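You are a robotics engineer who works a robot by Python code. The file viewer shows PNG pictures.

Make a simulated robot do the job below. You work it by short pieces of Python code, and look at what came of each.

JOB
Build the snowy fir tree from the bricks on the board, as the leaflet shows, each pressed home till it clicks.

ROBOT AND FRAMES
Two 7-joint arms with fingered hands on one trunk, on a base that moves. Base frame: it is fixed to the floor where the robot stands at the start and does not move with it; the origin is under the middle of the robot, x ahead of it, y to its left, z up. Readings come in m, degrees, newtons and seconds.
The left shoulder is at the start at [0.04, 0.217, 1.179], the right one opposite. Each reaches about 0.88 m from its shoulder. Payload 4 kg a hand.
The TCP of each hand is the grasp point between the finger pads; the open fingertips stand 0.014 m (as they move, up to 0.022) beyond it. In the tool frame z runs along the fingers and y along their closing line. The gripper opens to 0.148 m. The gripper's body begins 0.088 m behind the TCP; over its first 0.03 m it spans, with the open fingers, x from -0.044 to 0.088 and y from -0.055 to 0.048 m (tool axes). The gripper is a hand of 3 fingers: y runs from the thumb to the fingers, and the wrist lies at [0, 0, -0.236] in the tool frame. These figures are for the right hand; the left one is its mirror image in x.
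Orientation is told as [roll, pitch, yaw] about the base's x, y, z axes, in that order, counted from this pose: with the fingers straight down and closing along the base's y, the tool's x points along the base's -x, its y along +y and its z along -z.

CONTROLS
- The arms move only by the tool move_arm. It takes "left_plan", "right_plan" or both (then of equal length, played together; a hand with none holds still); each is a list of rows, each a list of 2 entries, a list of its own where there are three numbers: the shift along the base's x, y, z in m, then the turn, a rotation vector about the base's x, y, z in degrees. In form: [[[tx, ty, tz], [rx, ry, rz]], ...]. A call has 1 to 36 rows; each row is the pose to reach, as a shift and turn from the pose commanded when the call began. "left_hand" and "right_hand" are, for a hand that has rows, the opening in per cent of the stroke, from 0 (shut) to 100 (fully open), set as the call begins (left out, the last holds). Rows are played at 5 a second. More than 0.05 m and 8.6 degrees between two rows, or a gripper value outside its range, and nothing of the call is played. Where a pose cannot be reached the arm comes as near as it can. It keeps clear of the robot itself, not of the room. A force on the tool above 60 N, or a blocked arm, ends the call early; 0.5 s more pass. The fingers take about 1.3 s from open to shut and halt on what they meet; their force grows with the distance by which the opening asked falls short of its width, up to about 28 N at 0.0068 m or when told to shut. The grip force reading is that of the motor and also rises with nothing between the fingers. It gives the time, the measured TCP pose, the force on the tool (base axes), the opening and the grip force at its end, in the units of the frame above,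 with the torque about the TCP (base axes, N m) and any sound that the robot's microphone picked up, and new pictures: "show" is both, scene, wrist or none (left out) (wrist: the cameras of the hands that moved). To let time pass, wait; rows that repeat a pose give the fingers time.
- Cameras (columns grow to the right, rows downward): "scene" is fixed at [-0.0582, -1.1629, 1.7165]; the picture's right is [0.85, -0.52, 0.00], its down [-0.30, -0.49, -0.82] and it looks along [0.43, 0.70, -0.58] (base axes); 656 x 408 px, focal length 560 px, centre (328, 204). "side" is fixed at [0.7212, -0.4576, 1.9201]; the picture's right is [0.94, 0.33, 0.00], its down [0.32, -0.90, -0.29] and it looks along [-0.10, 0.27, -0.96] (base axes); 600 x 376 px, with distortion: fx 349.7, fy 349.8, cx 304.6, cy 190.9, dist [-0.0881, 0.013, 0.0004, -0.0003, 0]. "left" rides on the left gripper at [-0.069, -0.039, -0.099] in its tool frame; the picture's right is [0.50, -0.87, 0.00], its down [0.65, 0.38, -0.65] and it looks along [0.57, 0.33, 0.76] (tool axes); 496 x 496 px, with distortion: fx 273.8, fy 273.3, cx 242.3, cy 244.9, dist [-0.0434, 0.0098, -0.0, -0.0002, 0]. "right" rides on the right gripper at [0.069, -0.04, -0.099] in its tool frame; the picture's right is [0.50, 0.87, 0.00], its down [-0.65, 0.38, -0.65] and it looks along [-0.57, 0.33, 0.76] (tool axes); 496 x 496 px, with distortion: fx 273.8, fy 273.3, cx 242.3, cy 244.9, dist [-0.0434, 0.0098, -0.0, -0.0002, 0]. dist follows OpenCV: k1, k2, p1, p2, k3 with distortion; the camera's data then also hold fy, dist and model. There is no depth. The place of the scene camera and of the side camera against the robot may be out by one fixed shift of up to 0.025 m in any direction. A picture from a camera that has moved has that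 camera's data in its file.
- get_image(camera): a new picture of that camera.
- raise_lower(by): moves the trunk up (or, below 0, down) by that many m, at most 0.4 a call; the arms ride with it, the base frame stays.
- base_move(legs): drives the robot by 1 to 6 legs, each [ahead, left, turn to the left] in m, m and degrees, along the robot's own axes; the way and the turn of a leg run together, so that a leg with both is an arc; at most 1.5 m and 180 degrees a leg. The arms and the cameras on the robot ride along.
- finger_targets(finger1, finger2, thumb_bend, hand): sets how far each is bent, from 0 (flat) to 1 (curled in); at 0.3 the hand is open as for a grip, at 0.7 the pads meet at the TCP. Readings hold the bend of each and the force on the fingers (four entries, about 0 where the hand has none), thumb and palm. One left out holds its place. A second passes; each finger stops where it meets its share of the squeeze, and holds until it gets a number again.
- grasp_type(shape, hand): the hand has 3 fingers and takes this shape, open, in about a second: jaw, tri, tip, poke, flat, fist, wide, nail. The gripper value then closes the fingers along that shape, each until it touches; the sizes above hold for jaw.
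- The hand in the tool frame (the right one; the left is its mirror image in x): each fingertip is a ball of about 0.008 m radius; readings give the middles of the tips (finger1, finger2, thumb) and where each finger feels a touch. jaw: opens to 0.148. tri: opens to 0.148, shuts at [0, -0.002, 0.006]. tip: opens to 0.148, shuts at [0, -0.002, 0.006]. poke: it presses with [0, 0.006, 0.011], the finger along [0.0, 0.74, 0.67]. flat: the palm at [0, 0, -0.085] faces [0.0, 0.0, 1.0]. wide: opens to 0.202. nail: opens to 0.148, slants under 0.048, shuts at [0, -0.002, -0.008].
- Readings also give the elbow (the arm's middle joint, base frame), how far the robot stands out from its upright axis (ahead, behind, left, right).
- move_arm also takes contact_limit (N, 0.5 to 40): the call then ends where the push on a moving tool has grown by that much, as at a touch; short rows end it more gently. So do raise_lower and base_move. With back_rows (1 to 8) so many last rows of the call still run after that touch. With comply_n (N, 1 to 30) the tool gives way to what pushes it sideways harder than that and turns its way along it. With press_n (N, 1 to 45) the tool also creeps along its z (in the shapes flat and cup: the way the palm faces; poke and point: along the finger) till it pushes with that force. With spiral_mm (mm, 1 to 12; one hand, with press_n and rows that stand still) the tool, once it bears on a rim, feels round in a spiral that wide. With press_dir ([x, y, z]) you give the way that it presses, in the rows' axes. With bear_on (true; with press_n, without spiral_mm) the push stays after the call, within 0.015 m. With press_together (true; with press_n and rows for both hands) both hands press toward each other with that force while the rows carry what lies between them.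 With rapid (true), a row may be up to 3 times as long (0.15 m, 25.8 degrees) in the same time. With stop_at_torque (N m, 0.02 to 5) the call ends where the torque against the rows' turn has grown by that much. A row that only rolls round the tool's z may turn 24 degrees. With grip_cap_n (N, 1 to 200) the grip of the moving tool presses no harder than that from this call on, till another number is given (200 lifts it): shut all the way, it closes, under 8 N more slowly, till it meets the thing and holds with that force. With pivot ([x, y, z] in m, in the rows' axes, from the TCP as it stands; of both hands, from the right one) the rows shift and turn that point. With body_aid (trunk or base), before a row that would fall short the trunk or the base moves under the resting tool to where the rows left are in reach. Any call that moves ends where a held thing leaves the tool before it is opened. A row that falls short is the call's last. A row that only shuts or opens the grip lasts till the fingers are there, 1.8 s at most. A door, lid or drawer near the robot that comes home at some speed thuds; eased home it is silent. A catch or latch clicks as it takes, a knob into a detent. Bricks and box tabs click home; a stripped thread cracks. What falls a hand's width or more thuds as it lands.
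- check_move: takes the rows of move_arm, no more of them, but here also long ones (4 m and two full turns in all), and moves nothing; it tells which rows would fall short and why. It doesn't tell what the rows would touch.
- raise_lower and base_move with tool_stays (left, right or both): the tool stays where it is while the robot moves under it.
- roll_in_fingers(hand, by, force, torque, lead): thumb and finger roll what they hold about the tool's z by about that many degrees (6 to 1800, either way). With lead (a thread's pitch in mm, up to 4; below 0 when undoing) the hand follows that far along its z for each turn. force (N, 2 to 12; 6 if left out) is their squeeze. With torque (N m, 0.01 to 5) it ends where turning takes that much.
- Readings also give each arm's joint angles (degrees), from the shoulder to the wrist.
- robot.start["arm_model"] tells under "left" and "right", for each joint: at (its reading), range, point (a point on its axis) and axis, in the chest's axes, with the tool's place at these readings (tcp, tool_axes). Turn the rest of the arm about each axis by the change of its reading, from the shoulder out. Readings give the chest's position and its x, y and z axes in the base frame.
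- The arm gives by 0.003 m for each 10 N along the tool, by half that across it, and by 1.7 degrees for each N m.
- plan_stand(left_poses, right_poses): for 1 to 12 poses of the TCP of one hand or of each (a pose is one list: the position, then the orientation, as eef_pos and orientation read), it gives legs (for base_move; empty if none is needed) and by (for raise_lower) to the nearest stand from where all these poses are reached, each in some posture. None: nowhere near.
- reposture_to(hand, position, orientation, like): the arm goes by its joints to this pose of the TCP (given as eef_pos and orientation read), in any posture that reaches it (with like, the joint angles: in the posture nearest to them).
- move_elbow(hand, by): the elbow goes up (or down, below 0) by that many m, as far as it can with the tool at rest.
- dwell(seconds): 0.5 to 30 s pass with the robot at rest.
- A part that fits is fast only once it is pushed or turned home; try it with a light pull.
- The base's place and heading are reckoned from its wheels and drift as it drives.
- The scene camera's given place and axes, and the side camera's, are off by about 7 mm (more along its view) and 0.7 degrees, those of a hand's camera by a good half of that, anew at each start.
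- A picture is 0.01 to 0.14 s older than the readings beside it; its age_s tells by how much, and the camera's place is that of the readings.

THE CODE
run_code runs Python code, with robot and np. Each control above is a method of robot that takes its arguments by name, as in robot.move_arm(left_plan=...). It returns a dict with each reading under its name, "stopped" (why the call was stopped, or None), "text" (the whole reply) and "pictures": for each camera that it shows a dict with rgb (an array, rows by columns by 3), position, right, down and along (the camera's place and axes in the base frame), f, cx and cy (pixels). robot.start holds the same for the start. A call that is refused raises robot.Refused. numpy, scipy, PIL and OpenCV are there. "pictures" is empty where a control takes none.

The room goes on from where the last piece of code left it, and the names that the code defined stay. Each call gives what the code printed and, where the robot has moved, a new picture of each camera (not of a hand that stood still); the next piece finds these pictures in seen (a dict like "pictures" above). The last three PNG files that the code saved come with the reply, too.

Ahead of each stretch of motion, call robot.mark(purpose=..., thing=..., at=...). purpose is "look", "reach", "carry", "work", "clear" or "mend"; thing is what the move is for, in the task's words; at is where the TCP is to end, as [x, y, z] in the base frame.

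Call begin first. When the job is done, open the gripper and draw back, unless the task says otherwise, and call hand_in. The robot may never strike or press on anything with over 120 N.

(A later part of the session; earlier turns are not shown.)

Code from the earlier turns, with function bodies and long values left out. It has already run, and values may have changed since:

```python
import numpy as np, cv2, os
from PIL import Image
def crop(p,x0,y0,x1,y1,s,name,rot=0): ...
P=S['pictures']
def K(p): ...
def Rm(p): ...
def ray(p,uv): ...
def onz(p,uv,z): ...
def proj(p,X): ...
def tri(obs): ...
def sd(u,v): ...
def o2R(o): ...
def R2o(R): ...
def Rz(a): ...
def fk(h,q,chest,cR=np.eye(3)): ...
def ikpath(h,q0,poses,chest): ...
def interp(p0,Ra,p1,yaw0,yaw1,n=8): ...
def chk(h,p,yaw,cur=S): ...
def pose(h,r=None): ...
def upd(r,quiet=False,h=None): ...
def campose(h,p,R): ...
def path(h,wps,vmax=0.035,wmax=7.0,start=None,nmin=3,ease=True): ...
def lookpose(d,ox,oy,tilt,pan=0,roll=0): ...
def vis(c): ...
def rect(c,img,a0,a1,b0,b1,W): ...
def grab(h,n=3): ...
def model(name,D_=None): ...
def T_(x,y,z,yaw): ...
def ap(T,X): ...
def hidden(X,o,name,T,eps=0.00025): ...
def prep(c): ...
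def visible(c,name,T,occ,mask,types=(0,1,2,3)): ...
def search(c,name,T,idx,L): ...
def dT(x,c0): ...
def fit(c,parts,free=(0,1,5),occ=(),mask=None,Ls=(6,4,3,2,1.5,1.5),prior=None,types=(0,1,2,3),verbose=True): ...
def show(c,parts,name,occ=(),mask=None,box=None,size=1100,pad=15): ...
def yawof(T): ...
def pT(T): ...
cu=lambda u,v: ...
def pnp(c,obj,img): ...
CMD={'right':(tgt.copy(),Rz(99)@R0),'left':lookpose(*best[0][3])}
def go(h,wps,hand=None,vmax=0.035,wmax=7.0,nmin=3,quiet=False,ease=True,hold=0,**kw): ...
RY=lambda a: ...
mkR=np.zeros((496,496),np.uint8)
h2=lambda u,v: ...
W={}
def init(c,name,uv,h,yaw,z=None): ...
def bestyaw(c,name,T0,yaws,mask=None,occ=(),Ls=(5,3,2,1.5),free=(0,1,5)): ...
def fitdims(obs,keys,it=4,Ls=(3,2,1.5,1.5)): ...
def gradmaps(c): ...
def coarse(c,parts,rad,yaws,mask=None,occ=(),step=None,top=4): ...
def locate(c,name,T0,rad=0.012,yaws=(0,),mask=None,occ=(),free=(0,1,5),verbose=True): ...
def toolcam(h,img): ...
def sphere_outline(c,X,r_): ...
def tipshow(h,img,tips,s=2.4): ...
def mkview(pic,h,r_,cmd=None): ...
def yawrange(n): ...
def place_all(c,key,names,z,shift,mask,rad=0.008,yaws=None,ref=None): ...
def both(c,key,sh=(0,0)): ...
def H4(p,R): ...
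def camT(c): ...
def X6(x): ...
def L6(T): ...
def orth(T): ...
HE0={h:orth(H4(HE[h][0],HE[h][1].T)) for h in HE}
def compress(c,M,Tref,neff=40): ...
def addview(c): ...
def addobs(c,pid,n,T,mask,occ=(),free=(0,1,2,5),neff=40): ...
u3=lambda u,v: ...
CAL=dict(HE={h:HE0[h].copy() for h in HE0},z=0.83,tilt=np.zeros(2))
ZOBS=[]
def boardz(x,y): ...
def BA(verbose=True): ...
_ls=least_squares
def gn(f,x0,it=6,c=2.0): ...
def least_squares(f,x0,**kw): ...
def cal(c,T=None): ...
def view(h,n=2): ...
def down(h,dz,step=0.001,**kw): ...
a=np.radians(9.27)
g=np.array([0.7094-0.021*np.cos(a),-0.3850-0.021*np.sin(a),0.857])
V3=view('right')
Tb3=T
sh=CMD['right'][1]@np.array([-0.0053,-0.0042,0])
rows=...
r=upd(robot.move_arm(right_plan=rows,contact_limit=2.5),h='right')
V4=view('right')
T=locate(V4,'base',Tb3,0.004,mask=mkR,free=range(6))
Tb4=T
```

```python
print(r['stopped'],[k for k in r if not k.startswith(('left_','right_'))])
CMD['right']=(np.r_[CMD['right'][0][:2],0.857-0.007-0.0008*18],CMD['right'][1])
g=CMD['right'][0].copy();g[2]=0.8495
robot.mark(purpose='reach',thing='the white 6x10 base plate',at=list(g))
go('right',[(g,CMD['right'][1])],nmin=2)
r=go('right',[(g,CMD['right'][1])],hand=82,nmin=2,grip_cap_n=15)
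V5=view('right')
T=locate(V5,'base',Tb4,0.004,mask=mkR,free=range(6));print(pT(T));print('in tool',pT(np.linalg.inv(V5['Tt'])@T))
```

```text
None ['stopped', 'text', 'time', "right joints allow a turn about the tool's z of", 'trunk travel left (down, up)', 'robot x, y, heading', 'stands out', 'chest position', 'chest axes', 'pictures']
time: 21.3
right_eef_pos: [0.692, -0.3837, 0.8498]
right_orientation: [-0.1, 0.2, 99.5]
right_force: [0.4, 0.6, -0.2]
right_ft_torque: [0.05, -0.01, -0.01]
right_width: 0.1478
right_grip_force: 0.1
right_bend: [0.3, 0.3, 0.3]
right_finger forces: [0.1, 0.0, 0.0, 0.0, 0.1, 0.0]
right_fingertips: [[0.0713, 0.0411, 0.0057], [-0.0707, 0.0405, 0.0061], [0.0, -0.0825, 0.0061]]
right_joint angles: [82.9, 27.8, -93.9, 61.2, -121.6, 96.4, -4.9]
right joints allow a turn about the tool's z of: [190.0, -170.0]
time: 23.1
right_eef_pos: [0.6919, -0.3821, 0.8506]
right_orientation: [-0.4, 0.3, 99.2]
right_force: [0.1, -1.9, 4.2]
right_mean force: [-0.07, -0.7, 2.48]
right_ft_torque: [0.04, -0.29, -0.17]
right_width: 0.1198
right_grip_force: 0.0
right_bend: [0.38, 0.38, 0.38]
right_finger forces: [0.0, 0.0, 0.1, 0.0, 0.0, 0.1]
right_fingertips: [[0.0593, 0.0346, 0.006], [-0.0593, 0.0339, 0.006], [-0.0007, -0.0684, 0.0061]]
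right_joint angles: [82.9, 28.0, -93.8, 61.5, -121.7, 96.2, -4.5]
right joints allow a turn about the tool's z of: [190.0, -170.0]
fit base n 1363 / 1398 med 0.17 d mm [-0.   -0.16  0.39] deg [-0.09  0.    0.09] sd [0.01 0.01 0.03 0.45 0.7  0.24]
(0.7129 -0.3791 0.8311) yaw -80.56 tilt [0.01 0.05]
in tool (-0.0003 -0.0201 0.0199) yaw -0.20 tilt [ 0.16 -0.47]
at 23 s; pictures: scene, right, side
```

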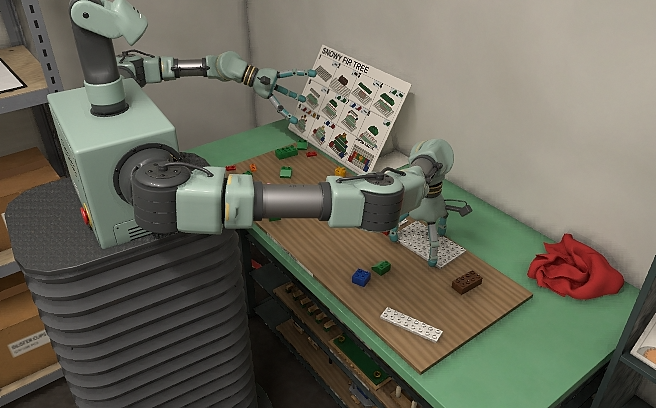

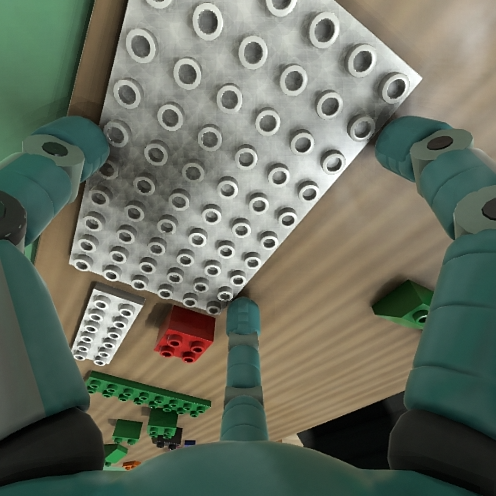

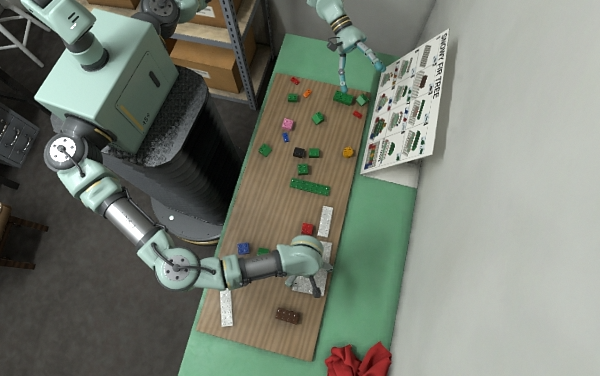

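```python
g[2]=0.8450
robot.mark(purpose='mend',thing='the grip on the white 6x10 base plate',at=list(g))
rows=[[[0,0,0],[0,0,0]],[[0,0,0],[0,0,0]],[[0,0,-0.002],[0,0,0]],[[0,0,-0.0045],[0,0,0]]]
r=upd(robot.move_arm(right_plan=rows,right_hand=100),h='right');CMD['right']=(g.copy(),CMD['right'][1])
robot.mark(purpose='reach',thing='the white 6x10 base plate',at=list(g))
r=upd(robot.move_arm(right_plan=[[[0,0,0],[0,0,0]]],right_hand=80,grip_cap_n=15),h='right')
V5=view('right')
T=locate(V5,'base',Tb4,0.004,mask=mkR,free=range(6));print(pT(T));print('in tool',pT(np.linalg.inv(V5['Tt'])@T))
```

```text
time: 25.2
right_eef_pos: [0.6922, -0.3819, 0.8459]
right_orientation: [0.2, -0.1, 99.0]
right_force: [-0.2, -0.3, 1.8]
right_ft_torque: [-0.01, -0.13, -0.04]
right_width: 0.1476
right_grip_force: 0.0
right_bend: [0.3, 0.3, 0.3]
right_finger forces: [0.0, 0.0, 0.0, 0.1, 0.0, 0.1]
right_fingertips: [[0.0717, 0.0416, 0.0055], [-0.071, 0.0415, 0.0062], [-0.0005, -0.0821, 0.0059]]
right_joint angles: [82.5, 27.6, -93.8, 60.6, -121.4, 96.1, -4.9]
right joints allow a turn about the tool's z of: [190.0, -170.0]
time: 26.1
right_eef_pos: [0.6918, -0.3832, 0.852]
right_orientation: [-0.4, -0.1, 99.0]
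right_force: [-2.2, -2.2, 15.4]
right_mean force: [-0.05, -0.41, 5.25]
right_ft_torque: [0.05, -0.08, -0.06]
right_width: 0.1243
right_grip_force: 14.9
right_bend: [0.42, 0.42, 0.36]
right_finger forces: [0.9, 1.0, 0.0, 0.0, 0.3, 0.1]
right_fingertips: [[0.0498, 0.0308, 0.0088], [-0.0501, 0.0311, 0.0081], [-0.0003, -0.0639, 0.0075]]
right_touch: [[0.0544, 0.0286, 0.017], [-0.0539, 0.0288, 0.0177], [0.0005, -0.0625, 0.0116]]
right_joint angles: [83.0, 27.9, -93.6, 61.1, -121.5, 96.2, -4.7]
right joints allow a turn about the tool's z of: [190.0, -170.0]
fit base n 1353 / 1393 med 0.17 d mm [-0.7  -1.43  3.45] deg [-0.01 -0.28 -0.16] sd [0.01 0.01 0.02 0.44 0.68 0.24]
(0.7108 -0.3804 0.8342) yaw -80.81 tilt [-0.27 -0.02]
in tool (0.0010 -0.0173 0.0183) yaw -0.27 tilt [-0.11 -0.36]
at 26 s; pictures: scene, right, side
```

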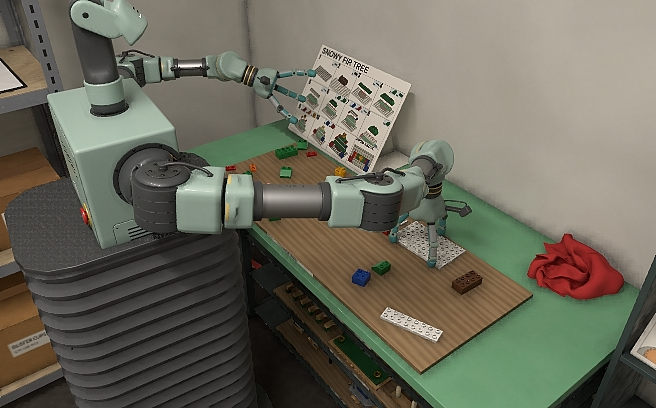

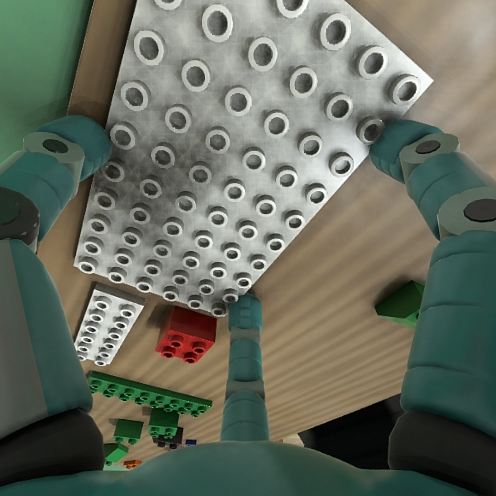

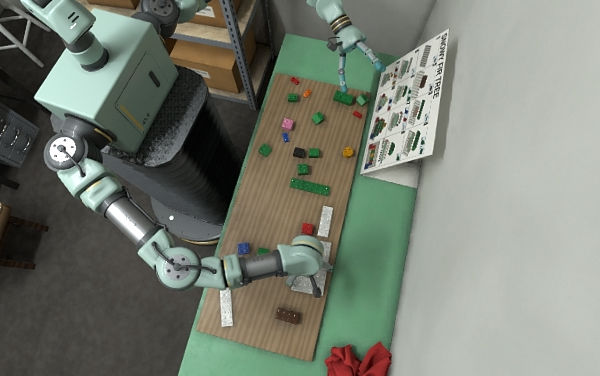

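```python
ZOBS.append((0.69,-0.38,0.8305,0.0007))
G5=np.linalg.inv(V5['Tt'])@T
yaw=95.5;site=np.array([0.500,-0.245]);a=np.radians(5.5)
g1=np.r_[site-0.0173*np.array([np.cos(a),np.sin(a)]),0.858];p0=CMD['right'][0]
robot.mark(purpose='carry',thing='the white 6x10 base plate',at=[g1[0],g1[1],0.853])
r=go('right',[(np.r_[p0[:2],0.878],RY(99.27)),(np.r_[p0[:2]+(g1[:2]-p0[:2])*0.15,0.900],RY(98.7)),(np.r_[p0[:2]+(g1[:2]-p0[:2])*0.85,0.900],RY(96)),(np.r_[g1[:2],0.878],RY(yaw)),(g1,RY(yaw))],vmax=0.025)
V6=view('right')
T=locate(V6,'base',V6['Tt']@G5,0.003,mask=mkR,free=range(6));print(pT(T));print('in tool',pT(np.linalg.inv(V6['Tt'])@T))
```

```text
time: 27.3
right_eef_pos: [0.6909, -0.3816, 0.8616]
right_orientation: [0.0, 0.1, 99.2]
right_force: [0.2, -0.1, 0.3]
right_ft_torque: [-0.03, -0.03, 0.0]
right_width: 0.1097
right_grip_force: 0.1
right_bend: [0.39, 0.38, 0.4]
right_finger forces: [0.0, 0.0, 0.0, 0.0, 0.0, 0.0]
right_fingertips: [[0.057, 0.0331, 0.0061], [-0.0579, 0.0333, 0.0067], [0.0002, -0.0666, 0.0065]]
right_joint angles: [84.4, 28.0, -94.3, 61.8, -120.9, 97.7, -5.0]
right joints allow a turn about the tool's z of: [190.0, -170.0]
stopped in row 4 (right hand): the held thing left the tool; the commanded pose is now the measured one
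fit base n 414 / 1416 med 0.79 d mm [ 0.28  0.19 -0.63] deg [ 0.28 -0.84 -0.1 ] sd [0.04 0.03 0.07 1.49 2.82 0.7 ]
(0.7093 -0.3777 0.8426) yaw -80.62 tilt [-0.47 -0.13]
in tool (-0.0021 -0.0157 0.0189) yaw -0.17 tilt [0.03 0.51]
at 27 s; pictures: scene, right, side
```

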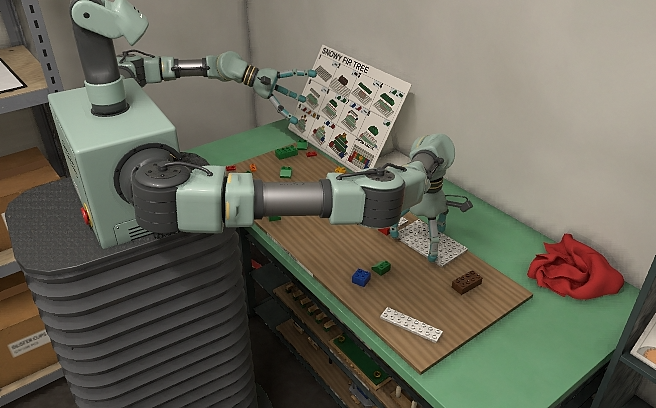

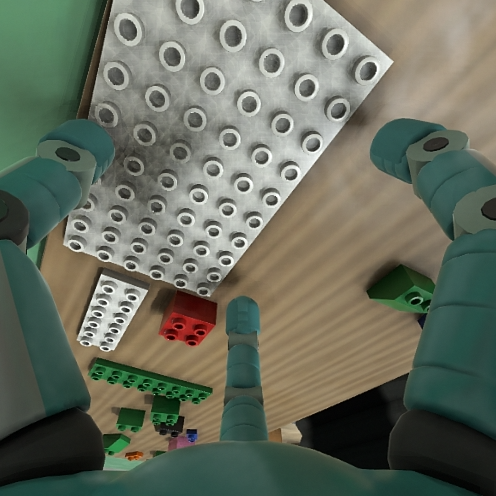

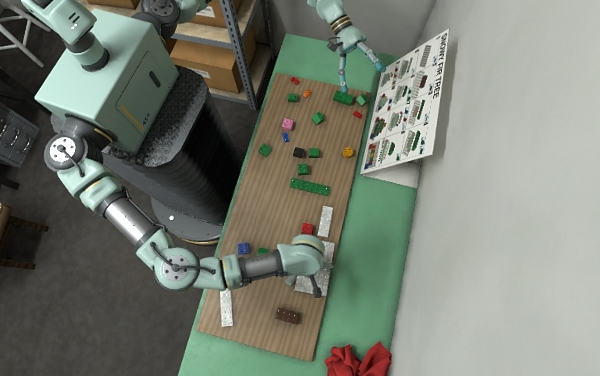

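```python
V6=view('right')
T=locate(V6,'base',T_(0.713,-0.379,0.8307,-80.6),0.008,yaws=(-2,-1,0,1,2),mask=mkR,free=range(6));print(pT(T));Tb6=T
for V in(V4,V5,V6):
    print(V['Tt'][:3,3],V['tcp'],[pT(locate(V,n,W[n],0.004,mask=mkR,occ=[('base',Tb4)],free=(0,1,2,5),verbose=False)) for n in['red22','w26']])
ims=[]
for V in(V4,V5,V6):
    im=V['rgb'];ims.append(np.hstack([cv2.resize(im[80:260,0:140],None,fx=3.6,fy=3.6,interpolation=cv2.INTER_CUBIC),cv2.resize(im[270:450,200:290],None,fx=3.6,fy=3.6,interpolation=cv2.INTER_CUBIC),cv2.resize(im[80:260,356:496],None,fx=3.6,fy=3.6,interpolation=cv2.INTER_CUBIC)]))
Image.fromarray(np.vstack(ims[:2])).save('a.png');Image.fromarray(ims[2]).save('b.png')
sc=robot.get_image(camera='scene')['pictures']['scene']
crop(sc,370,170,490,290,9,'c.png')
```

```text
fit base n 1110 / 1430 med 0.17 d mm [-0.33 -0.09 -0.59] deg [ 0.04 -0.02 -0.26] sd [0.02 0.02 0.04 0.63 1.13 0.29]
(0.7061 -0.3801 0.8301) yaw -80.86 tilt [-0.02 -0.03]
[ 0.6944 -0.381   0.8444] [ 0.6938 -0.3818  0.8441] ['(0.6618 -0.2767 0.8305) yaw 10.04 tilt [-0.08  0.08]', '(0.7074 -0.2347 0.8311) yaw 97.94 tilt [-0.08  0.08]']
[ 0.6934 -0.3822  0.8523] [ 0.6918 -0.3832  0.852 ] ['(0.6612 -0.2788 0.8337) yaw 9.92 tilt [-0.08  0.08]', '(0.7070 -0.2367 0.8343) yaw 97.72 tilt [-0.08  0.08]']
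[ 0.6941 -0.3823  0.8615] [ 0.6909 -0.3816  0.8616] ['(0.6619 -0.2789 0.8299) yaw 10.13 tilt [-0.08  0.08]', '(0.7074 -0.2365 0.8302) yaw 97.95 tilt [-0.08  0.08]']
at 27 s; pictures: a.png, b.png, c.png
```

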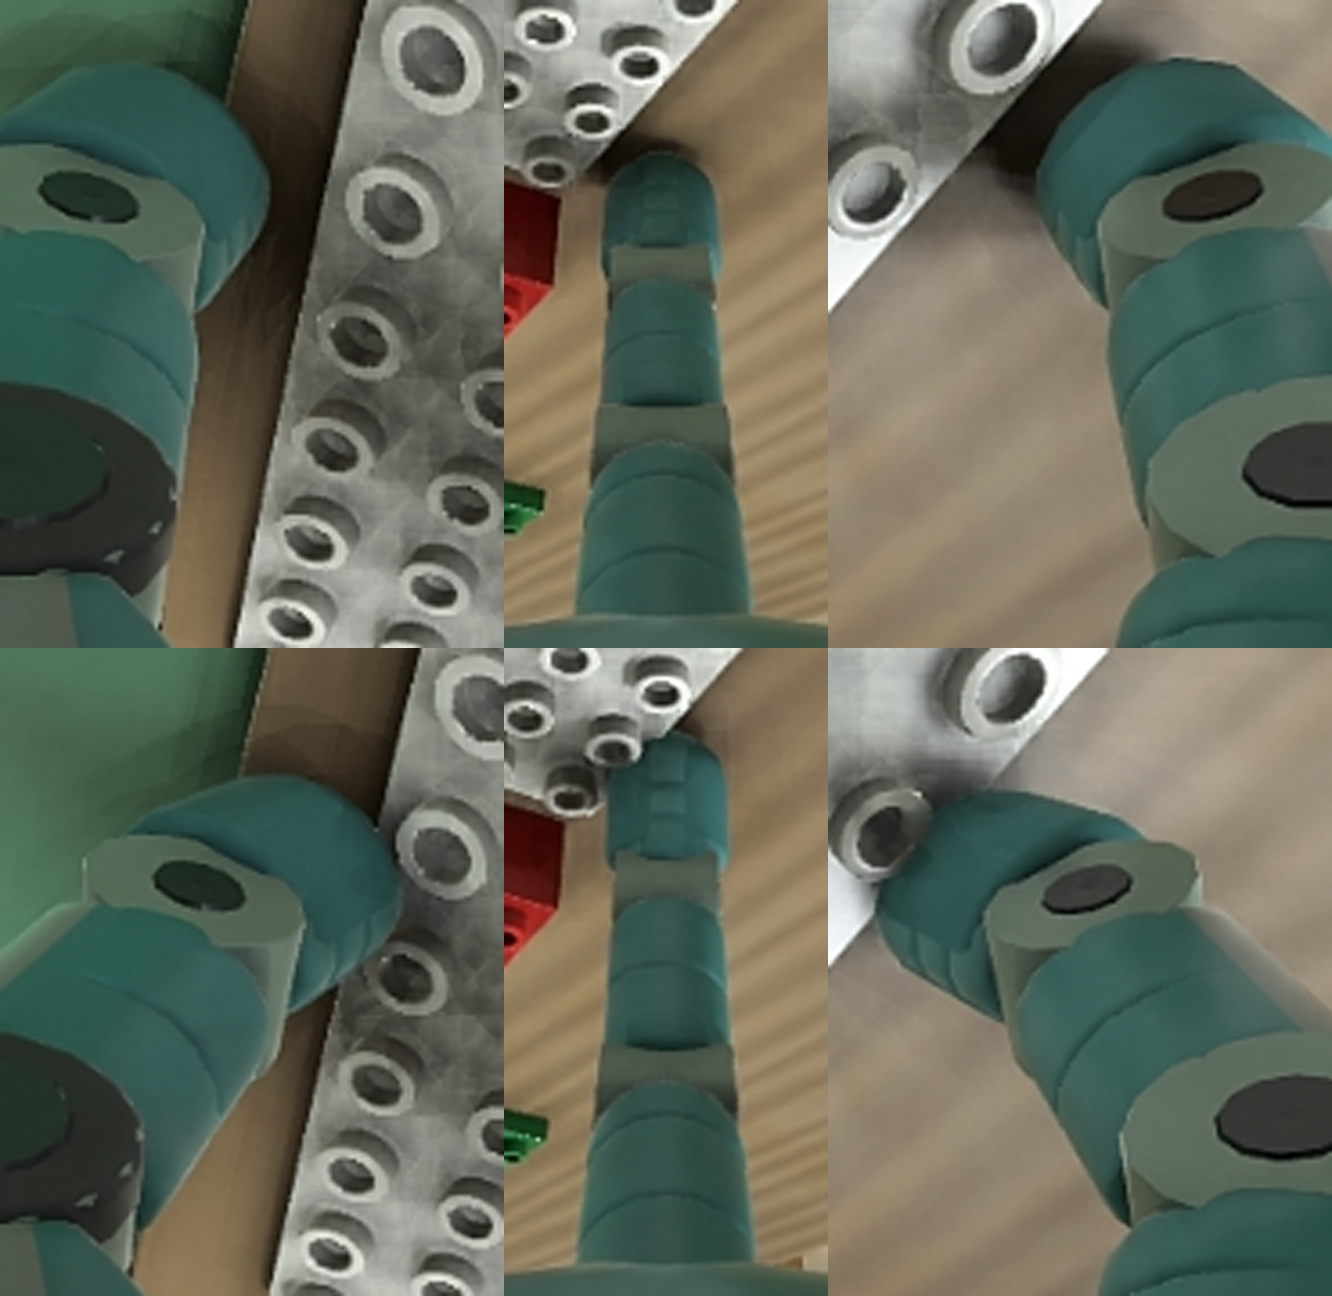

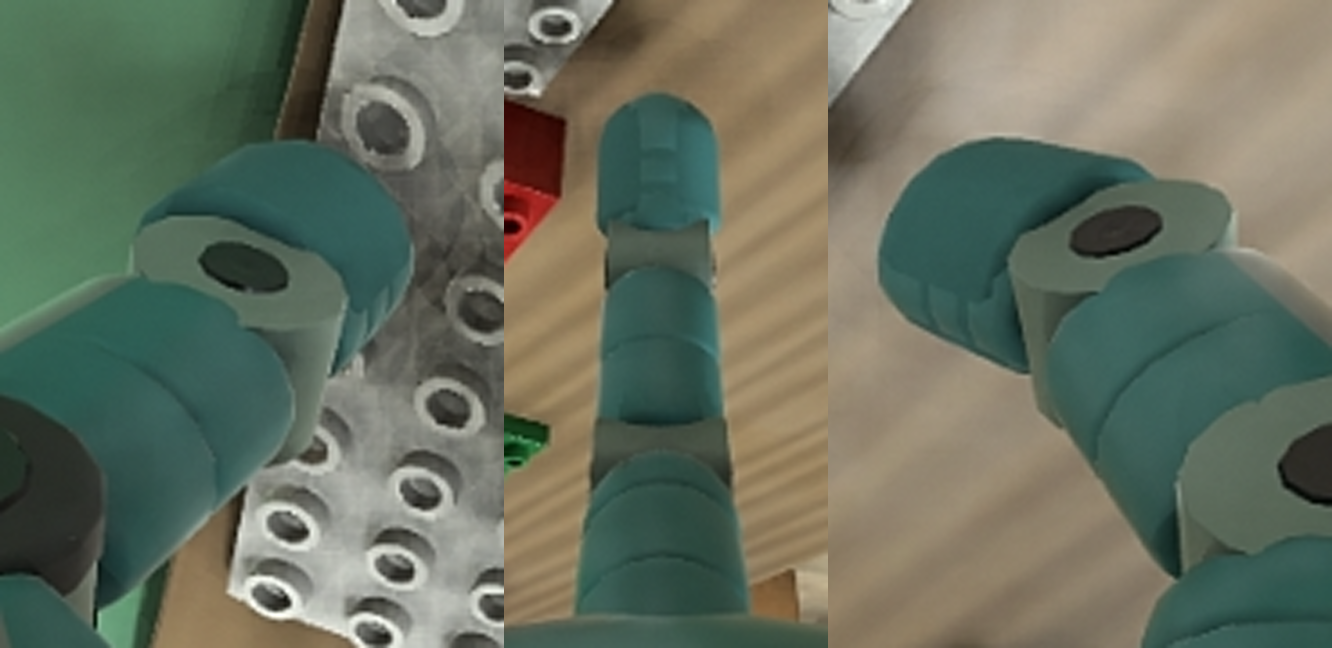

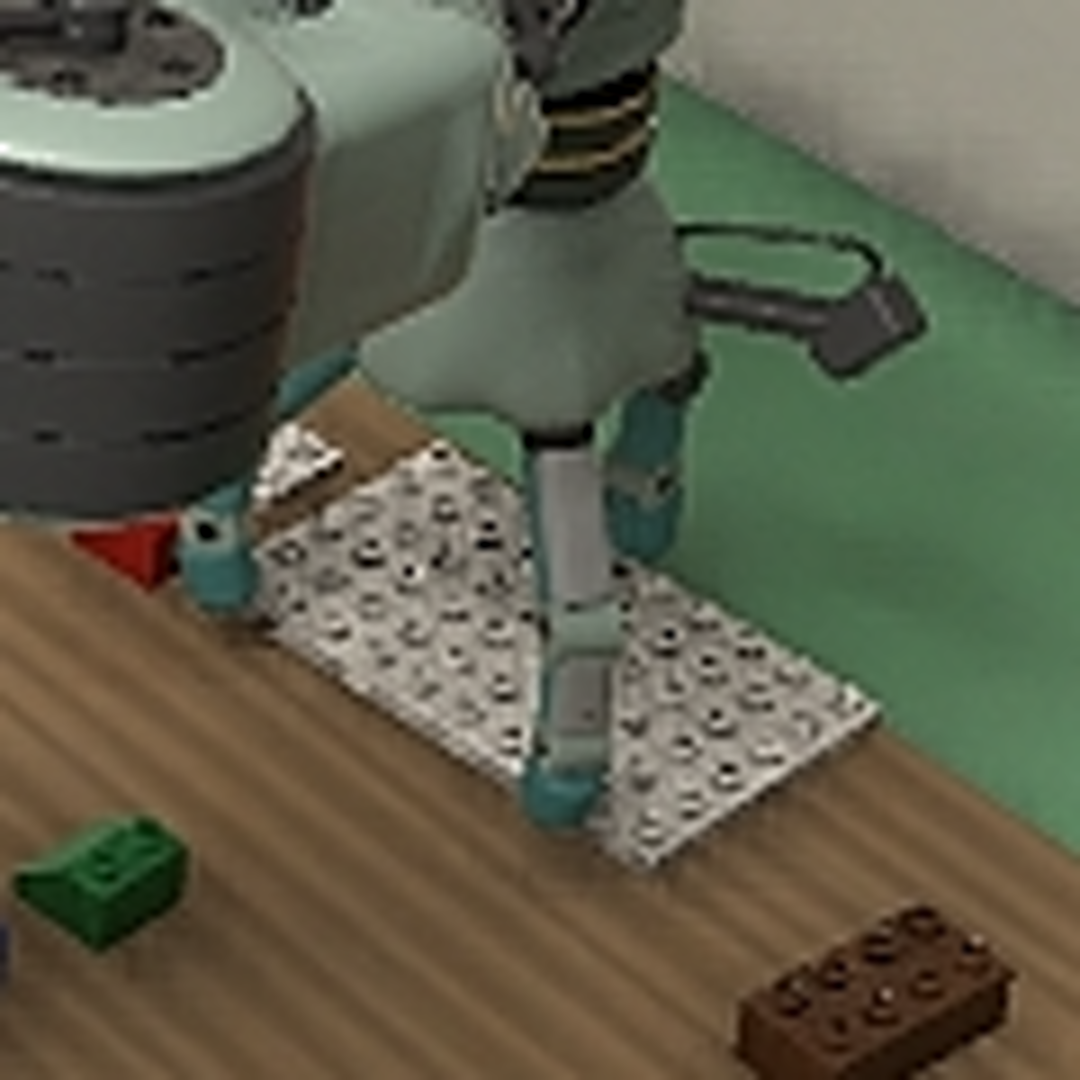

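```python
print(robot.check_move(right_plan=[[[0,0,0],[0,0,0]]]))
def toolcam(h,img=None):
    c=dict(P[h]);T=CAL['HE'][h];c['position']=T[:3,3];c['right'],c['down'],c['along']=T[:3,:3].T
    if img is not None:c['rgb']=img
    return c
tc=toolcam('right')
def onfinger(uv,which,w):
    er=np.array([0,-1.,0]) if which=='t' else np.array([.866,.5,0]);ew=np.array([1.,0,0]) if which=='t' else np.array([.5,-.866,0])
    v=ray(tc,uv)[0];t=(w-tc['position']@ew)/(v@ew);X=tc['position']+v*t;return np.array([X@er,X[2]])*1e3
z=lambda U,V_,k:((U+.5)/3.6-.5 if k=='t' else 356+(U-828+.5)/3.6-.5,80+(V_+.5)/3.6-.5)
for nm,k,U,V_ in[('V4 dist','t',88,197),('V4 dist','f',1213,195),('V5 dist','t',199,885-648),('V5 dist','f',1087,888-648),('V6 dist','t',244,266),('V6 dist','f',1115,231),('V4 mid','f',1320,463),('V5 mid','f',1295,1120-648),('V6 mid','f',1345,468)]:
    print(nm,k,onfinger(z(U,V_,k),k,0.009).round(1),onfinger(z(U,V_,k),k,0.011).round(1))
# tip outlines -> spheres in the finger's plane
def fitball(pts,which,rad=None):
    er={'t':np.array([0,-1.,0]),'f':np.array([.866,.5,0]),'g':np.array([-.866,.5,0])}[which];v=ray(tc,pts)
    def f(x):
        C=er*x[0]+[0,0,x[1]]-tc['position']*1e3;return np.linalg.norm(np.cross(v,C),axis=1)-(x[2] if rad is None else rad)
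    o=_ls(f,[75,8,9] if rad is None else [75,8]);return o.x.round(1),np.abs(o.fun).max().round(2)
zg=lambda U,V_:(200+(U-504+.5)/3.6-.5,270+(V_+.5)/3.6-.5)
for nm,pts in[('V4',[(606,210),(612,183),(632,160),(660,151),(690,160),(710,183),(718,210)]),('V6',[(598,150),(607,122),(630,101),(660,93),(690,101),(710,122),(719,150)])]:
    print(nm,'f2',fitball([zg(*p) for p in pts],'g'),fitball([zg(*p) for p in pts],'g',10))
for nm,k,pts in[('V6','f',[(879,265),(888,220),(915,178),(960,148),(1000,139),(895,300)]),('V6','t',[(290,141),(335,152),(385,190),(410,235),(413,270),(395,310)]),('V4','t',[(140,64),(190,80),(240,120),(268,180),(262,225)]),('V4','f',[(1180,60),(1120,72),(1065,120),(1038,180),(1048,225)])]:
    print(nm,k,fitball([z(*p,k) for p in pts],k),fitball([z(*p,k) for p in pts],k,10))
```

```text
{'stopped': None, 'text': 'every row is in reach\nright fingertips at the last pose, as now bent (base frame): [[0.669, -0.443, 0.856], [0.65, -0.33, 0.857], [0.758, -0.371, 0.857]]', 'every row is in reach': '', 'right fingertips at the last pose, as now bent (base frame)': [[0.669, -0.443, 0.856], [0.65, -0.33, 0.857], [0.758, -0.371, 0.857]], 'pictures': {}}
V4 dist t [ 77.  -17.4] [ 75.5 -20.4]
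V4 dist f [ 77.1 -18. ] [ 75.6 -20.9]
V5 dist t [ 69.3 -16.1] [ 68.1 -19.1]
V5 dist f [ 68.5 -16.4] [ 67.2 -19.4]
V6 dist t [ 65.3 -17.3] [ 64.1 -20.3]
V6 dist f [ 70.4 -16.9] [ 69.1 -19.8]
V4 mid f [ 65.9 -48. ] [ 64.8 -49.8]
V5 mid f [ 64.6 -48. ] [ 63.5 -49.8]
V6 mid f [ 66.6 -49.1] [ 65.4 -50.8]
V4 f2 (array([ 13.8, -41.1,   5.5]), np.float64(0.1)) (array([82.8,  2.9]), np.float64(0.55))
V6 f2 (array([79.5, 12.2, 11.1]), np.float64(0.12)) (array([64.6,  1.6]), np.float64(0.1))
V6 f (array([67.6,  4.5,  9.9]), np.float64(0.23)) (array([67.6,  4.4]), np.float64(0.22))
V6 t (array([67.7,  4. , 10.1]), np.float64(0.12)) (array([67.7,  4.2]), np.float64(0.13))
V4 t (array([82.7,  4.4,  9.9]), np.float64(0.04)) (array([82.7,  4.2]), np.float64(0.04))
V4 f (array([83.6,  3.8,  9.7]), np.float64(0.17)) (array([83.6,  3.1]), np.float64(0.21))
at 27 s; pictures: scene, side
```

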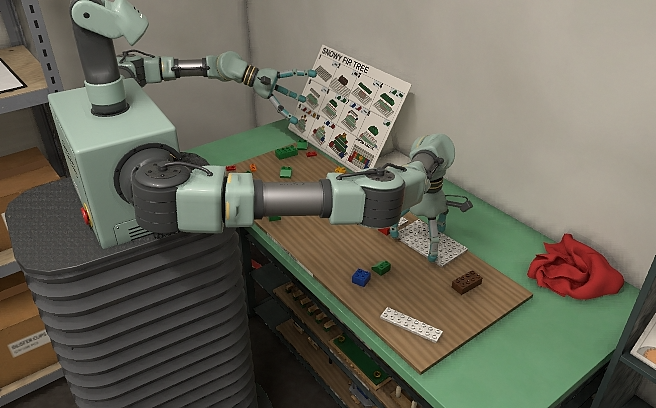

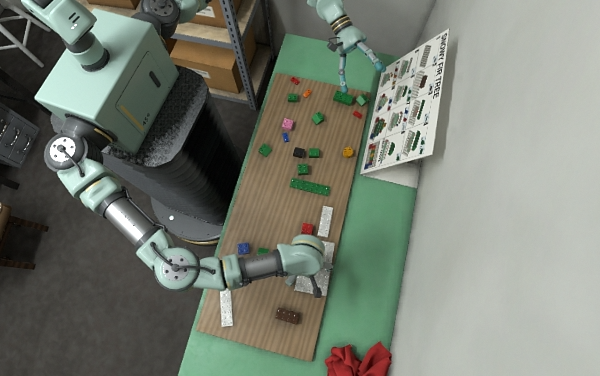

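```python
def inT(V,T): return np.linalg.inv(V['Tt'])@T
print('in tool',pT(inT(V6,Tb6)))
CMD['right']=(V6['Tt'][:3,3].copy(),V6['Tt'][:3,:3].copy())
G=inT(V6,Tb6)
dl=G[:3,3]-np.array([0,-0.020,0.0142]);sh=V6['Tt'][:3,:3]@dl;print(sh)
g=CMD['right'][0]+sh;Rg=RY(yawof(Tb6)+180)
robot.mark(purpose='mend',thing='the grip on the white 6x10 base plate',at=list(g))
r=go('right',[(g+[0,0,0.014],Rg),(g+[0,0,0.006],Rg),(g,Rg)],hand=100,vmax=0.005,hold=1,grip_cap_n=6)
V7=view('right')
T=locate(V7,'base',Tb6,0.004,mask=mkR,free=range(6));print(pT(T));print('in tool',pT(inT(V7,T)));Tb7=T
```

```text
in tool (-0.0003 -0.0122 0.0314) yaw 0.08 tilt [0.   0.06]
[-0.0078 -0.001  -0.0172]
time: 29.2
right_eef_pos: [0.6853, -0.3823, 0.8465]
right_orientation: [-1.2, 0.2, 98.8]
right_force: [-0.1, -0.8, 3.7]
right_ft_torque: [0.08, -0.11, -0.03]
right_width: 0.1474
right_grip_force: 0.0
right_bend: [0.3, 0.3, 0.3]
right_finger forces: [0.1, 0.0, 0.0, 0.0, 0.0, 0.1]
right_fingertips: [[0.0708, 0.0412, 0.0068], [-0.0707, 0.0404, 0.0065], [0.0, -0.083, 0.0047]]
right_joint angles: [82.6, 29.6, -93.7, 65.1, -122.2, 95.0, -1.6]
right joints allow a turn about the tool's z of: [190.0, -170.0]
fit base n 1074 / 1405 med 0.18 d mm [ 0.35 -0.5   0.69] deg [-0.    0.02 -0.16] sd [0.02 0.02 0.03 0.56 0.99 0.27]
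(0.7052 -0.3797 0.8308) yaw -81.02 tilt [ 0.   -0.03]
in tool (-0.0007 -0.0188 0.0187) yaw -0.19 tilt [ 0.11 -1.3 ]
at 29 s; pictures: scene, right, side
```

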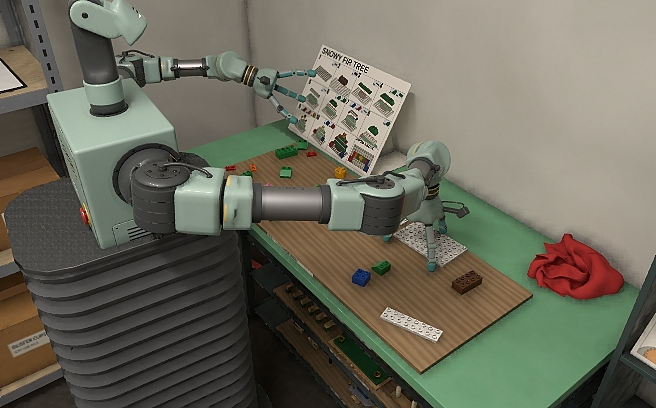

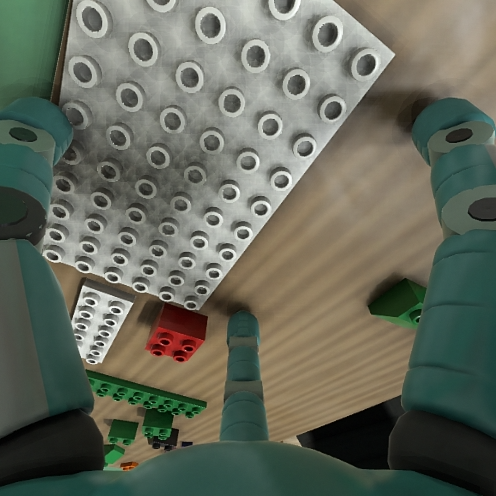

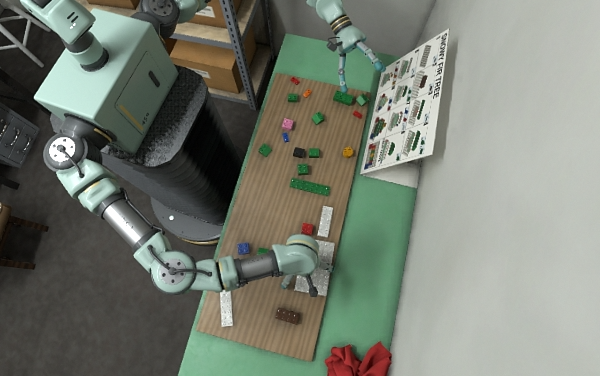

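```python
def gridfit(V,name,T0,mask,shifts=((0,0),(0,1),(0,-1),(1,0),(-1,0)),occ=(),free=range(6)):
    out=[]
    for a,b in shifts:
        T=T0@T_(a*.016,b*.016,0,0)
        Dm,M=fit(V,[(name,T)],mask=mask,occ=occ,free=free,Ls=(2.5,1.5,1.5),verbose=False);T=Dm@T
        n,Tn,i,q,nr,w=M[0];e=((proj(V,ap(Tn,model(n)['pts'][i]))-q)*nr).sum(1);out.append(((w*np.exp(-(e/0.7)**2)).mean(),T))
    print([round(o[0],2) for o in out]);return max(out,key=lambda o:o[0])[1]
Tb7=gridfit(V7,'base',Tb7,mkR);print(pT(Tb7));print('in tool',pT(inT(V7,Tb7)))
show(V7,[('base',Tb7)],'a.png',mask=mkR,box=[0,0,496,420]);
print(onz(V7,[(60,0),(50,97)],0.8307))
```

```text
[np.float64(0.63), np.float64(0.84), np.float64(0.54), np.float64(0.59), np.float64(0.55)]
(0.7210 -0.3772 0.8308) yaw -81.03 tilt [ 0.01 -0.01]
in tool (-0.0007 -0.0348 0.0190) yaw -0.18 tilt [ 0.09 -1.31]
[[ 0.7804 -0.4061  0.8307]
 [ 0.775  -0.3741  0.8307]]
at 29 s; pictures: a.png
```

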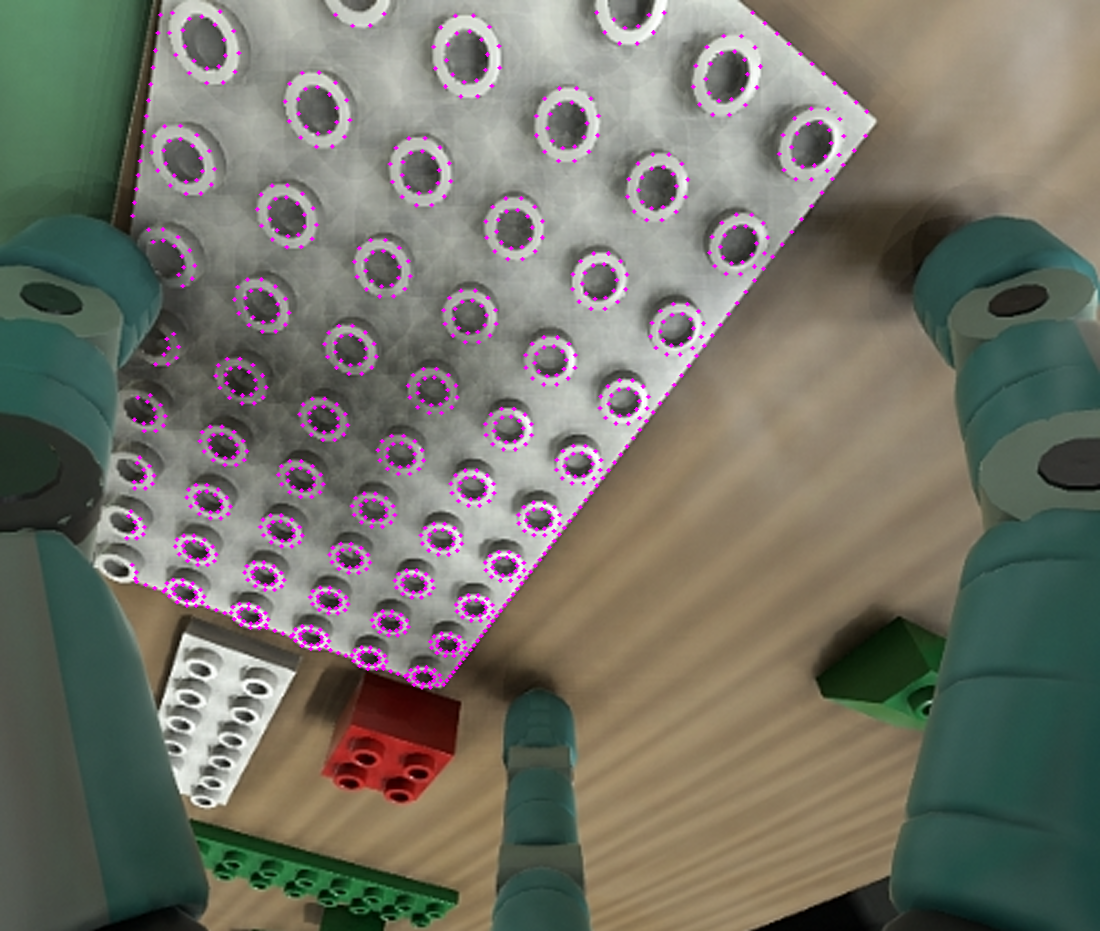

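```python
g0=CMD['right'][0].copy();Rg=CMD['right'][1];sh=Rg@np.array([-0.0005,-0.0157,0]);g=g0+sh+[0,0,0.0003]
robot.mark(purpose='mend',thing='the grip on the white 6x10 base plate',at=list(g))
r=go('right',[(g0+[0,0,0.011],Rg),(g0+sh*0.5+[0,0,0.015],Rg),(g+[0,0,0.011],Rg),(g,Rg)],vmax=0.006,hold=2)
V8=view('right')
Tb8=gridfit(V8,'base',locate(V8,'base',Tb7,0.004,mask=mkR),mkR);print(pT(Tb8));print('in tool',pT(inT(V8,Tb8)));print(V8['Tt'][:3,3],g)
show(V8,[('base',Tb8)],'a.png',mask=mkR,box=[0,0,496,420]);
```

```text
time: 31.5
right_eef_pos: [0.6994, -0.3787, 0.8463]
right_orientation: [-0.2, 0.0, 99.2]
right_force: [0.1, 0.2, -1.0]
right_mean force: [0.42, 0.02, -0.02]
right_ft_torque: [0.0, 0.07, 0.0]
right_width: 0.1478
right_grip_force: 0.1
right_bend: [0.3, 0.3, 0.3]
right_finger forces: [0.1, 0.0, 0.0, 0.0, 0.0, 0.1]
right_fingertips: [[0.0708, 0.0412, 0.0068], [-0.0707, 0.0404, 0.0065], [-0.0002, -0.0827, 0.0062]]
right_joint angles: [82.7, 26.1, -94.3, 57.9, -120.7, 95.6, -5.9]
right joints allow a turn about the tool's z of: [190.0, -170.0]
fit base n 1357 / 1386 med 0.31 d mm [-0.29 -0.21  0.  ] deg [0.   0.   0.19] sd [0.01 0.01 0.25]
[np.float64(0.81), np.float64(0.73), np.float64(0.65), np.float64(0.76), np.float64(0.7)]
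(0.7224 -0.3759 0.8311) yaw -80.85 tilt [ 0.04 -0.11]
in tool (0.0008 -0.0206 0.0154) yaw -0.01 tilt [ 0.04 -0.3 ]
[ 0.7018 -0.3785  0.8464] [ 0.7018 -0.3803  0.8446]
at 32 s; pictures: scene, right, side, a.png
```

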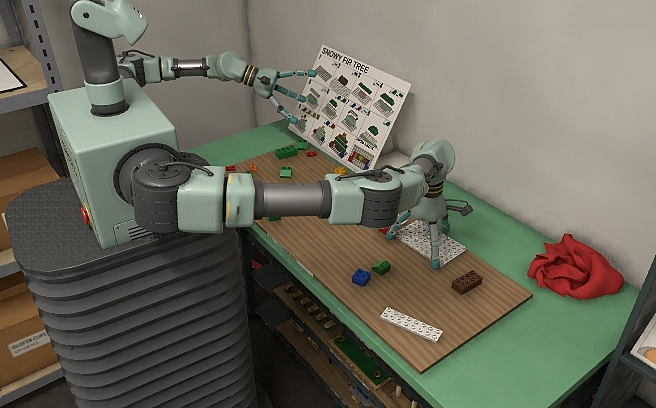

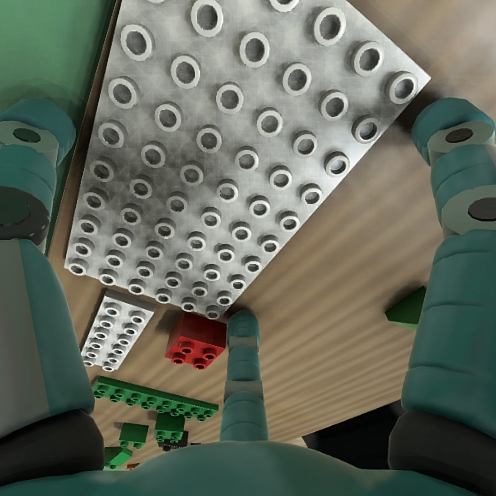

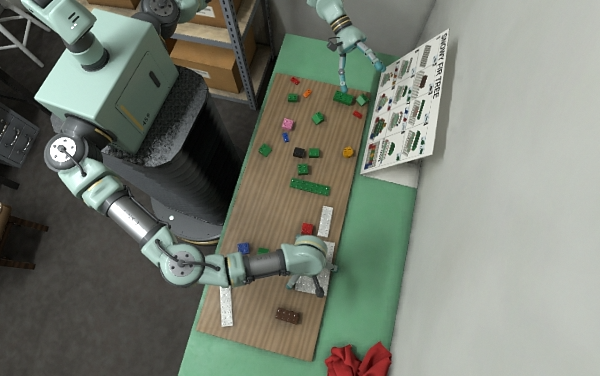

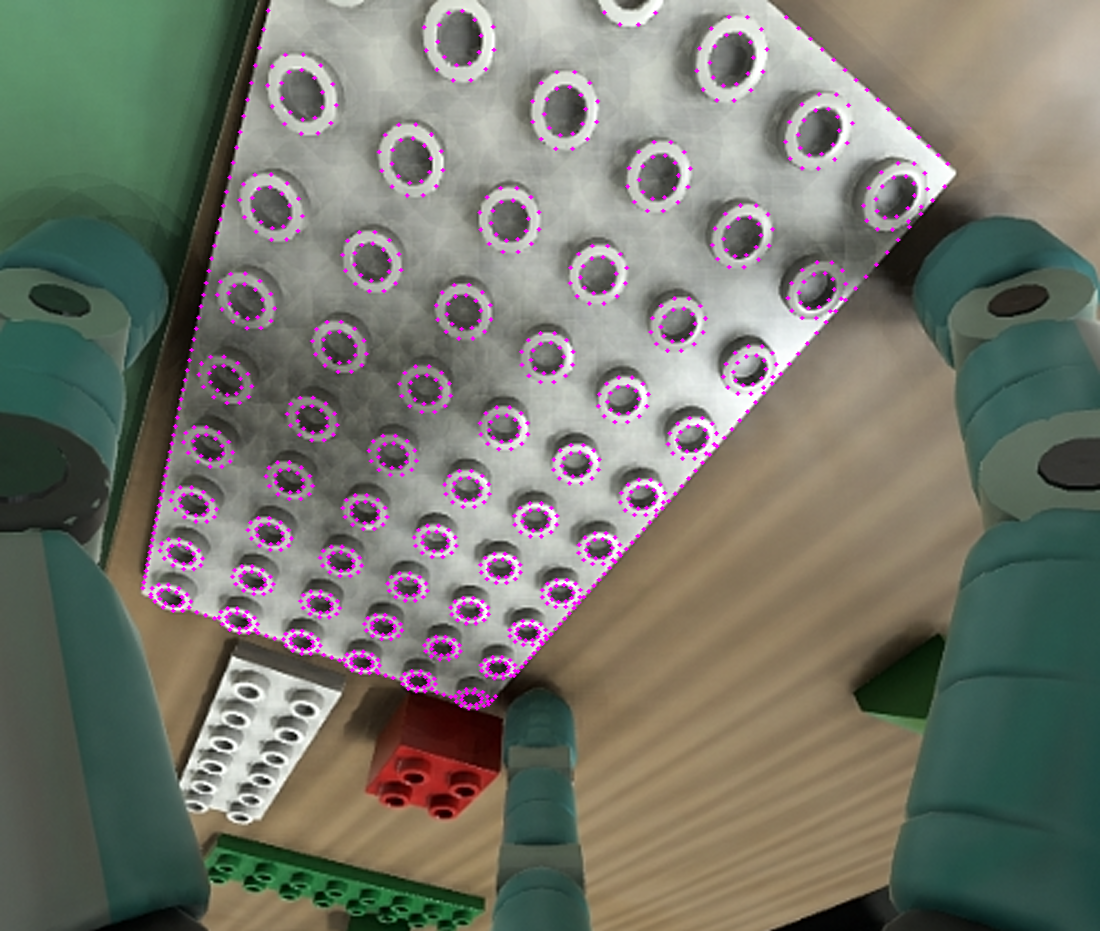

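```python
g=CMD['right'][0]-[0,0,0.0014]
robot.mark(purpose='reach',thing='the white 6x10 base plate',at=list(g))
r=go('right',[(g,Rg)],nmin=1,ease=False,hold=1)
r=upd(robot.finger_targets(finger1=0.334,finger2=0.334,thumb_bend=0.375,hand='right'),h='right')
V9=view('right')
Dm,M=fit(V9,[('base',Tb8)],mask=mkR,free=range(6),Ls=(6,4,2,1.5,1.5));Tb9=Dm@Tb8;print('in tool',pT(inT(V9,Tb9)))
```

```text
time: 32.0
right_eef_pos: [0.6997, -0.3783, 0.8454]
right_orientation: [-0.2, 0.0, 99.2]
right_force: [1.1, -0.5, 3.4]
right_ft_torque: [0.02, 0.15, 0.02]
right_width: 0.1478
right_grip_force: 0.2
right_bend: [0.3, 0.3, 0.3]
right_finger forces: [0.0, 0.0, 0.0, 0.0, 0.1, 0.0]
right_fingertips: [[0.0708, 0.0412, 0.0068], [-0.0707, 0.0404, 0.0065], [-0.0002, -0.0827, 0.0062]]
right_joint angles: [82.7, 26.0, -94.3, 57.5, -120.6, 95.6, -6.2]
right joints allow a turn about the tool's z of: [190.0, -170.0]
time: 33.0
right_eef_pos: [0.6999, -0.3781, 0.8452]
right_orientation: [-0.1, 0.1, 99.2]
right_force: [1.2, 0.0, 2.7]
right_mean force: [0.45, 0.43, 1.71]
right_ft_torque: [-0.06, 0.05, 0.01]
right_width: 0.1344
right_grip_force: 0.1
right_bend: [0.28, 0.28, 0.24]
right_finger forces: [0.1, 0.1, 0.1, 0.0, 0.0, 0.0]
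right_fingertips: [[0.0727, 0.0426, 0.0054], [-0.0731, 0.0418, 0.0059], [-0.0005, -0.0883, 0.0023]]
right_joint angles: [82.6, 25.8, -94.3, 57.5, -120.7, 95.5, -6.1]
fit base n 1356 / 1382 med 0.18 d mm [ 0.11 -0.16 -0.04] deg [-0.12 -0.14 -0.11] sd [0.01 0.01 0.02 0.42 0.65 0.23]
in tool (0.0008 -0.0202 0.0140) yaw 0.01 tilt [ 0.08 -0.18]
at 33 s; pictures: scene, right, side
```

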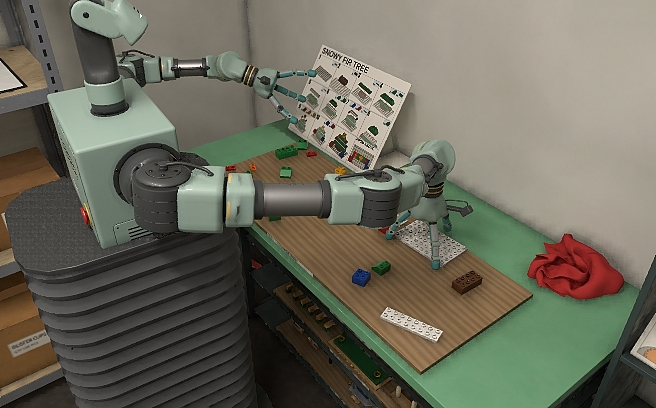

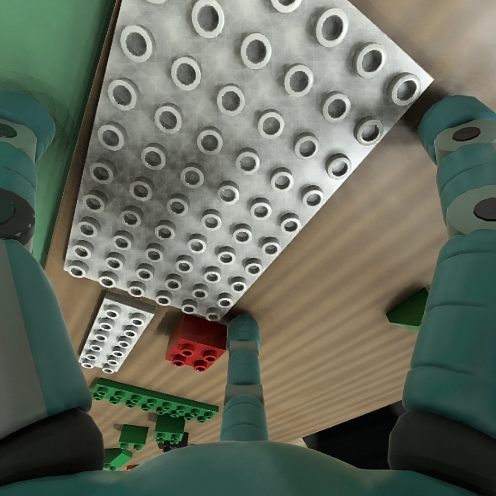

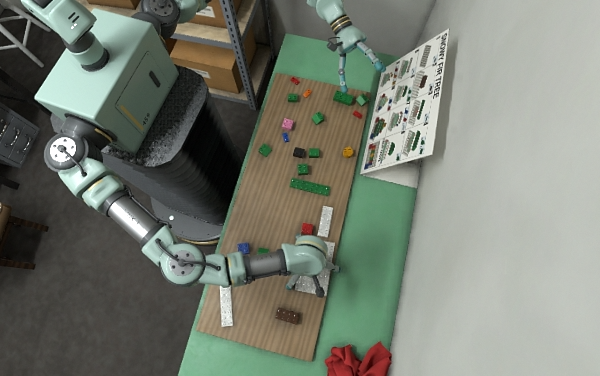

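```python
r=upd(robot.dwell(seconds=1.0),h='right')
```

```text
time: 34.0
right_eef_pos: [0.6999, -0.3783, 0.8456]
right_orientation: [-0.1, -0.1, 99.2]
right_force: [2.2, 0.0, 3.6]
right_mean force: [0.21, -0.32, 1.54]
right_ft_torque: [0.1, 0.13, -0.03]
right_width: 0.1347
right_grip_force: 0.0
right_bend: [0.28, 0.3, 0.23]
right_finger forces: [0.1, 0.0, 0.0, 0.0, 0.0, 0.0]
right_fingertips: [[0.0727, 0.0426, 0.0054], [-0.0711, 0.0404, 0.0066], [-0.0005, -0.0883, 0.0023]]
right_joint angles: [82.6, 25.9, -94.2, 57.4, -120.5, 95.6, -6.3]
at 34 s; pictures: scene, side
```

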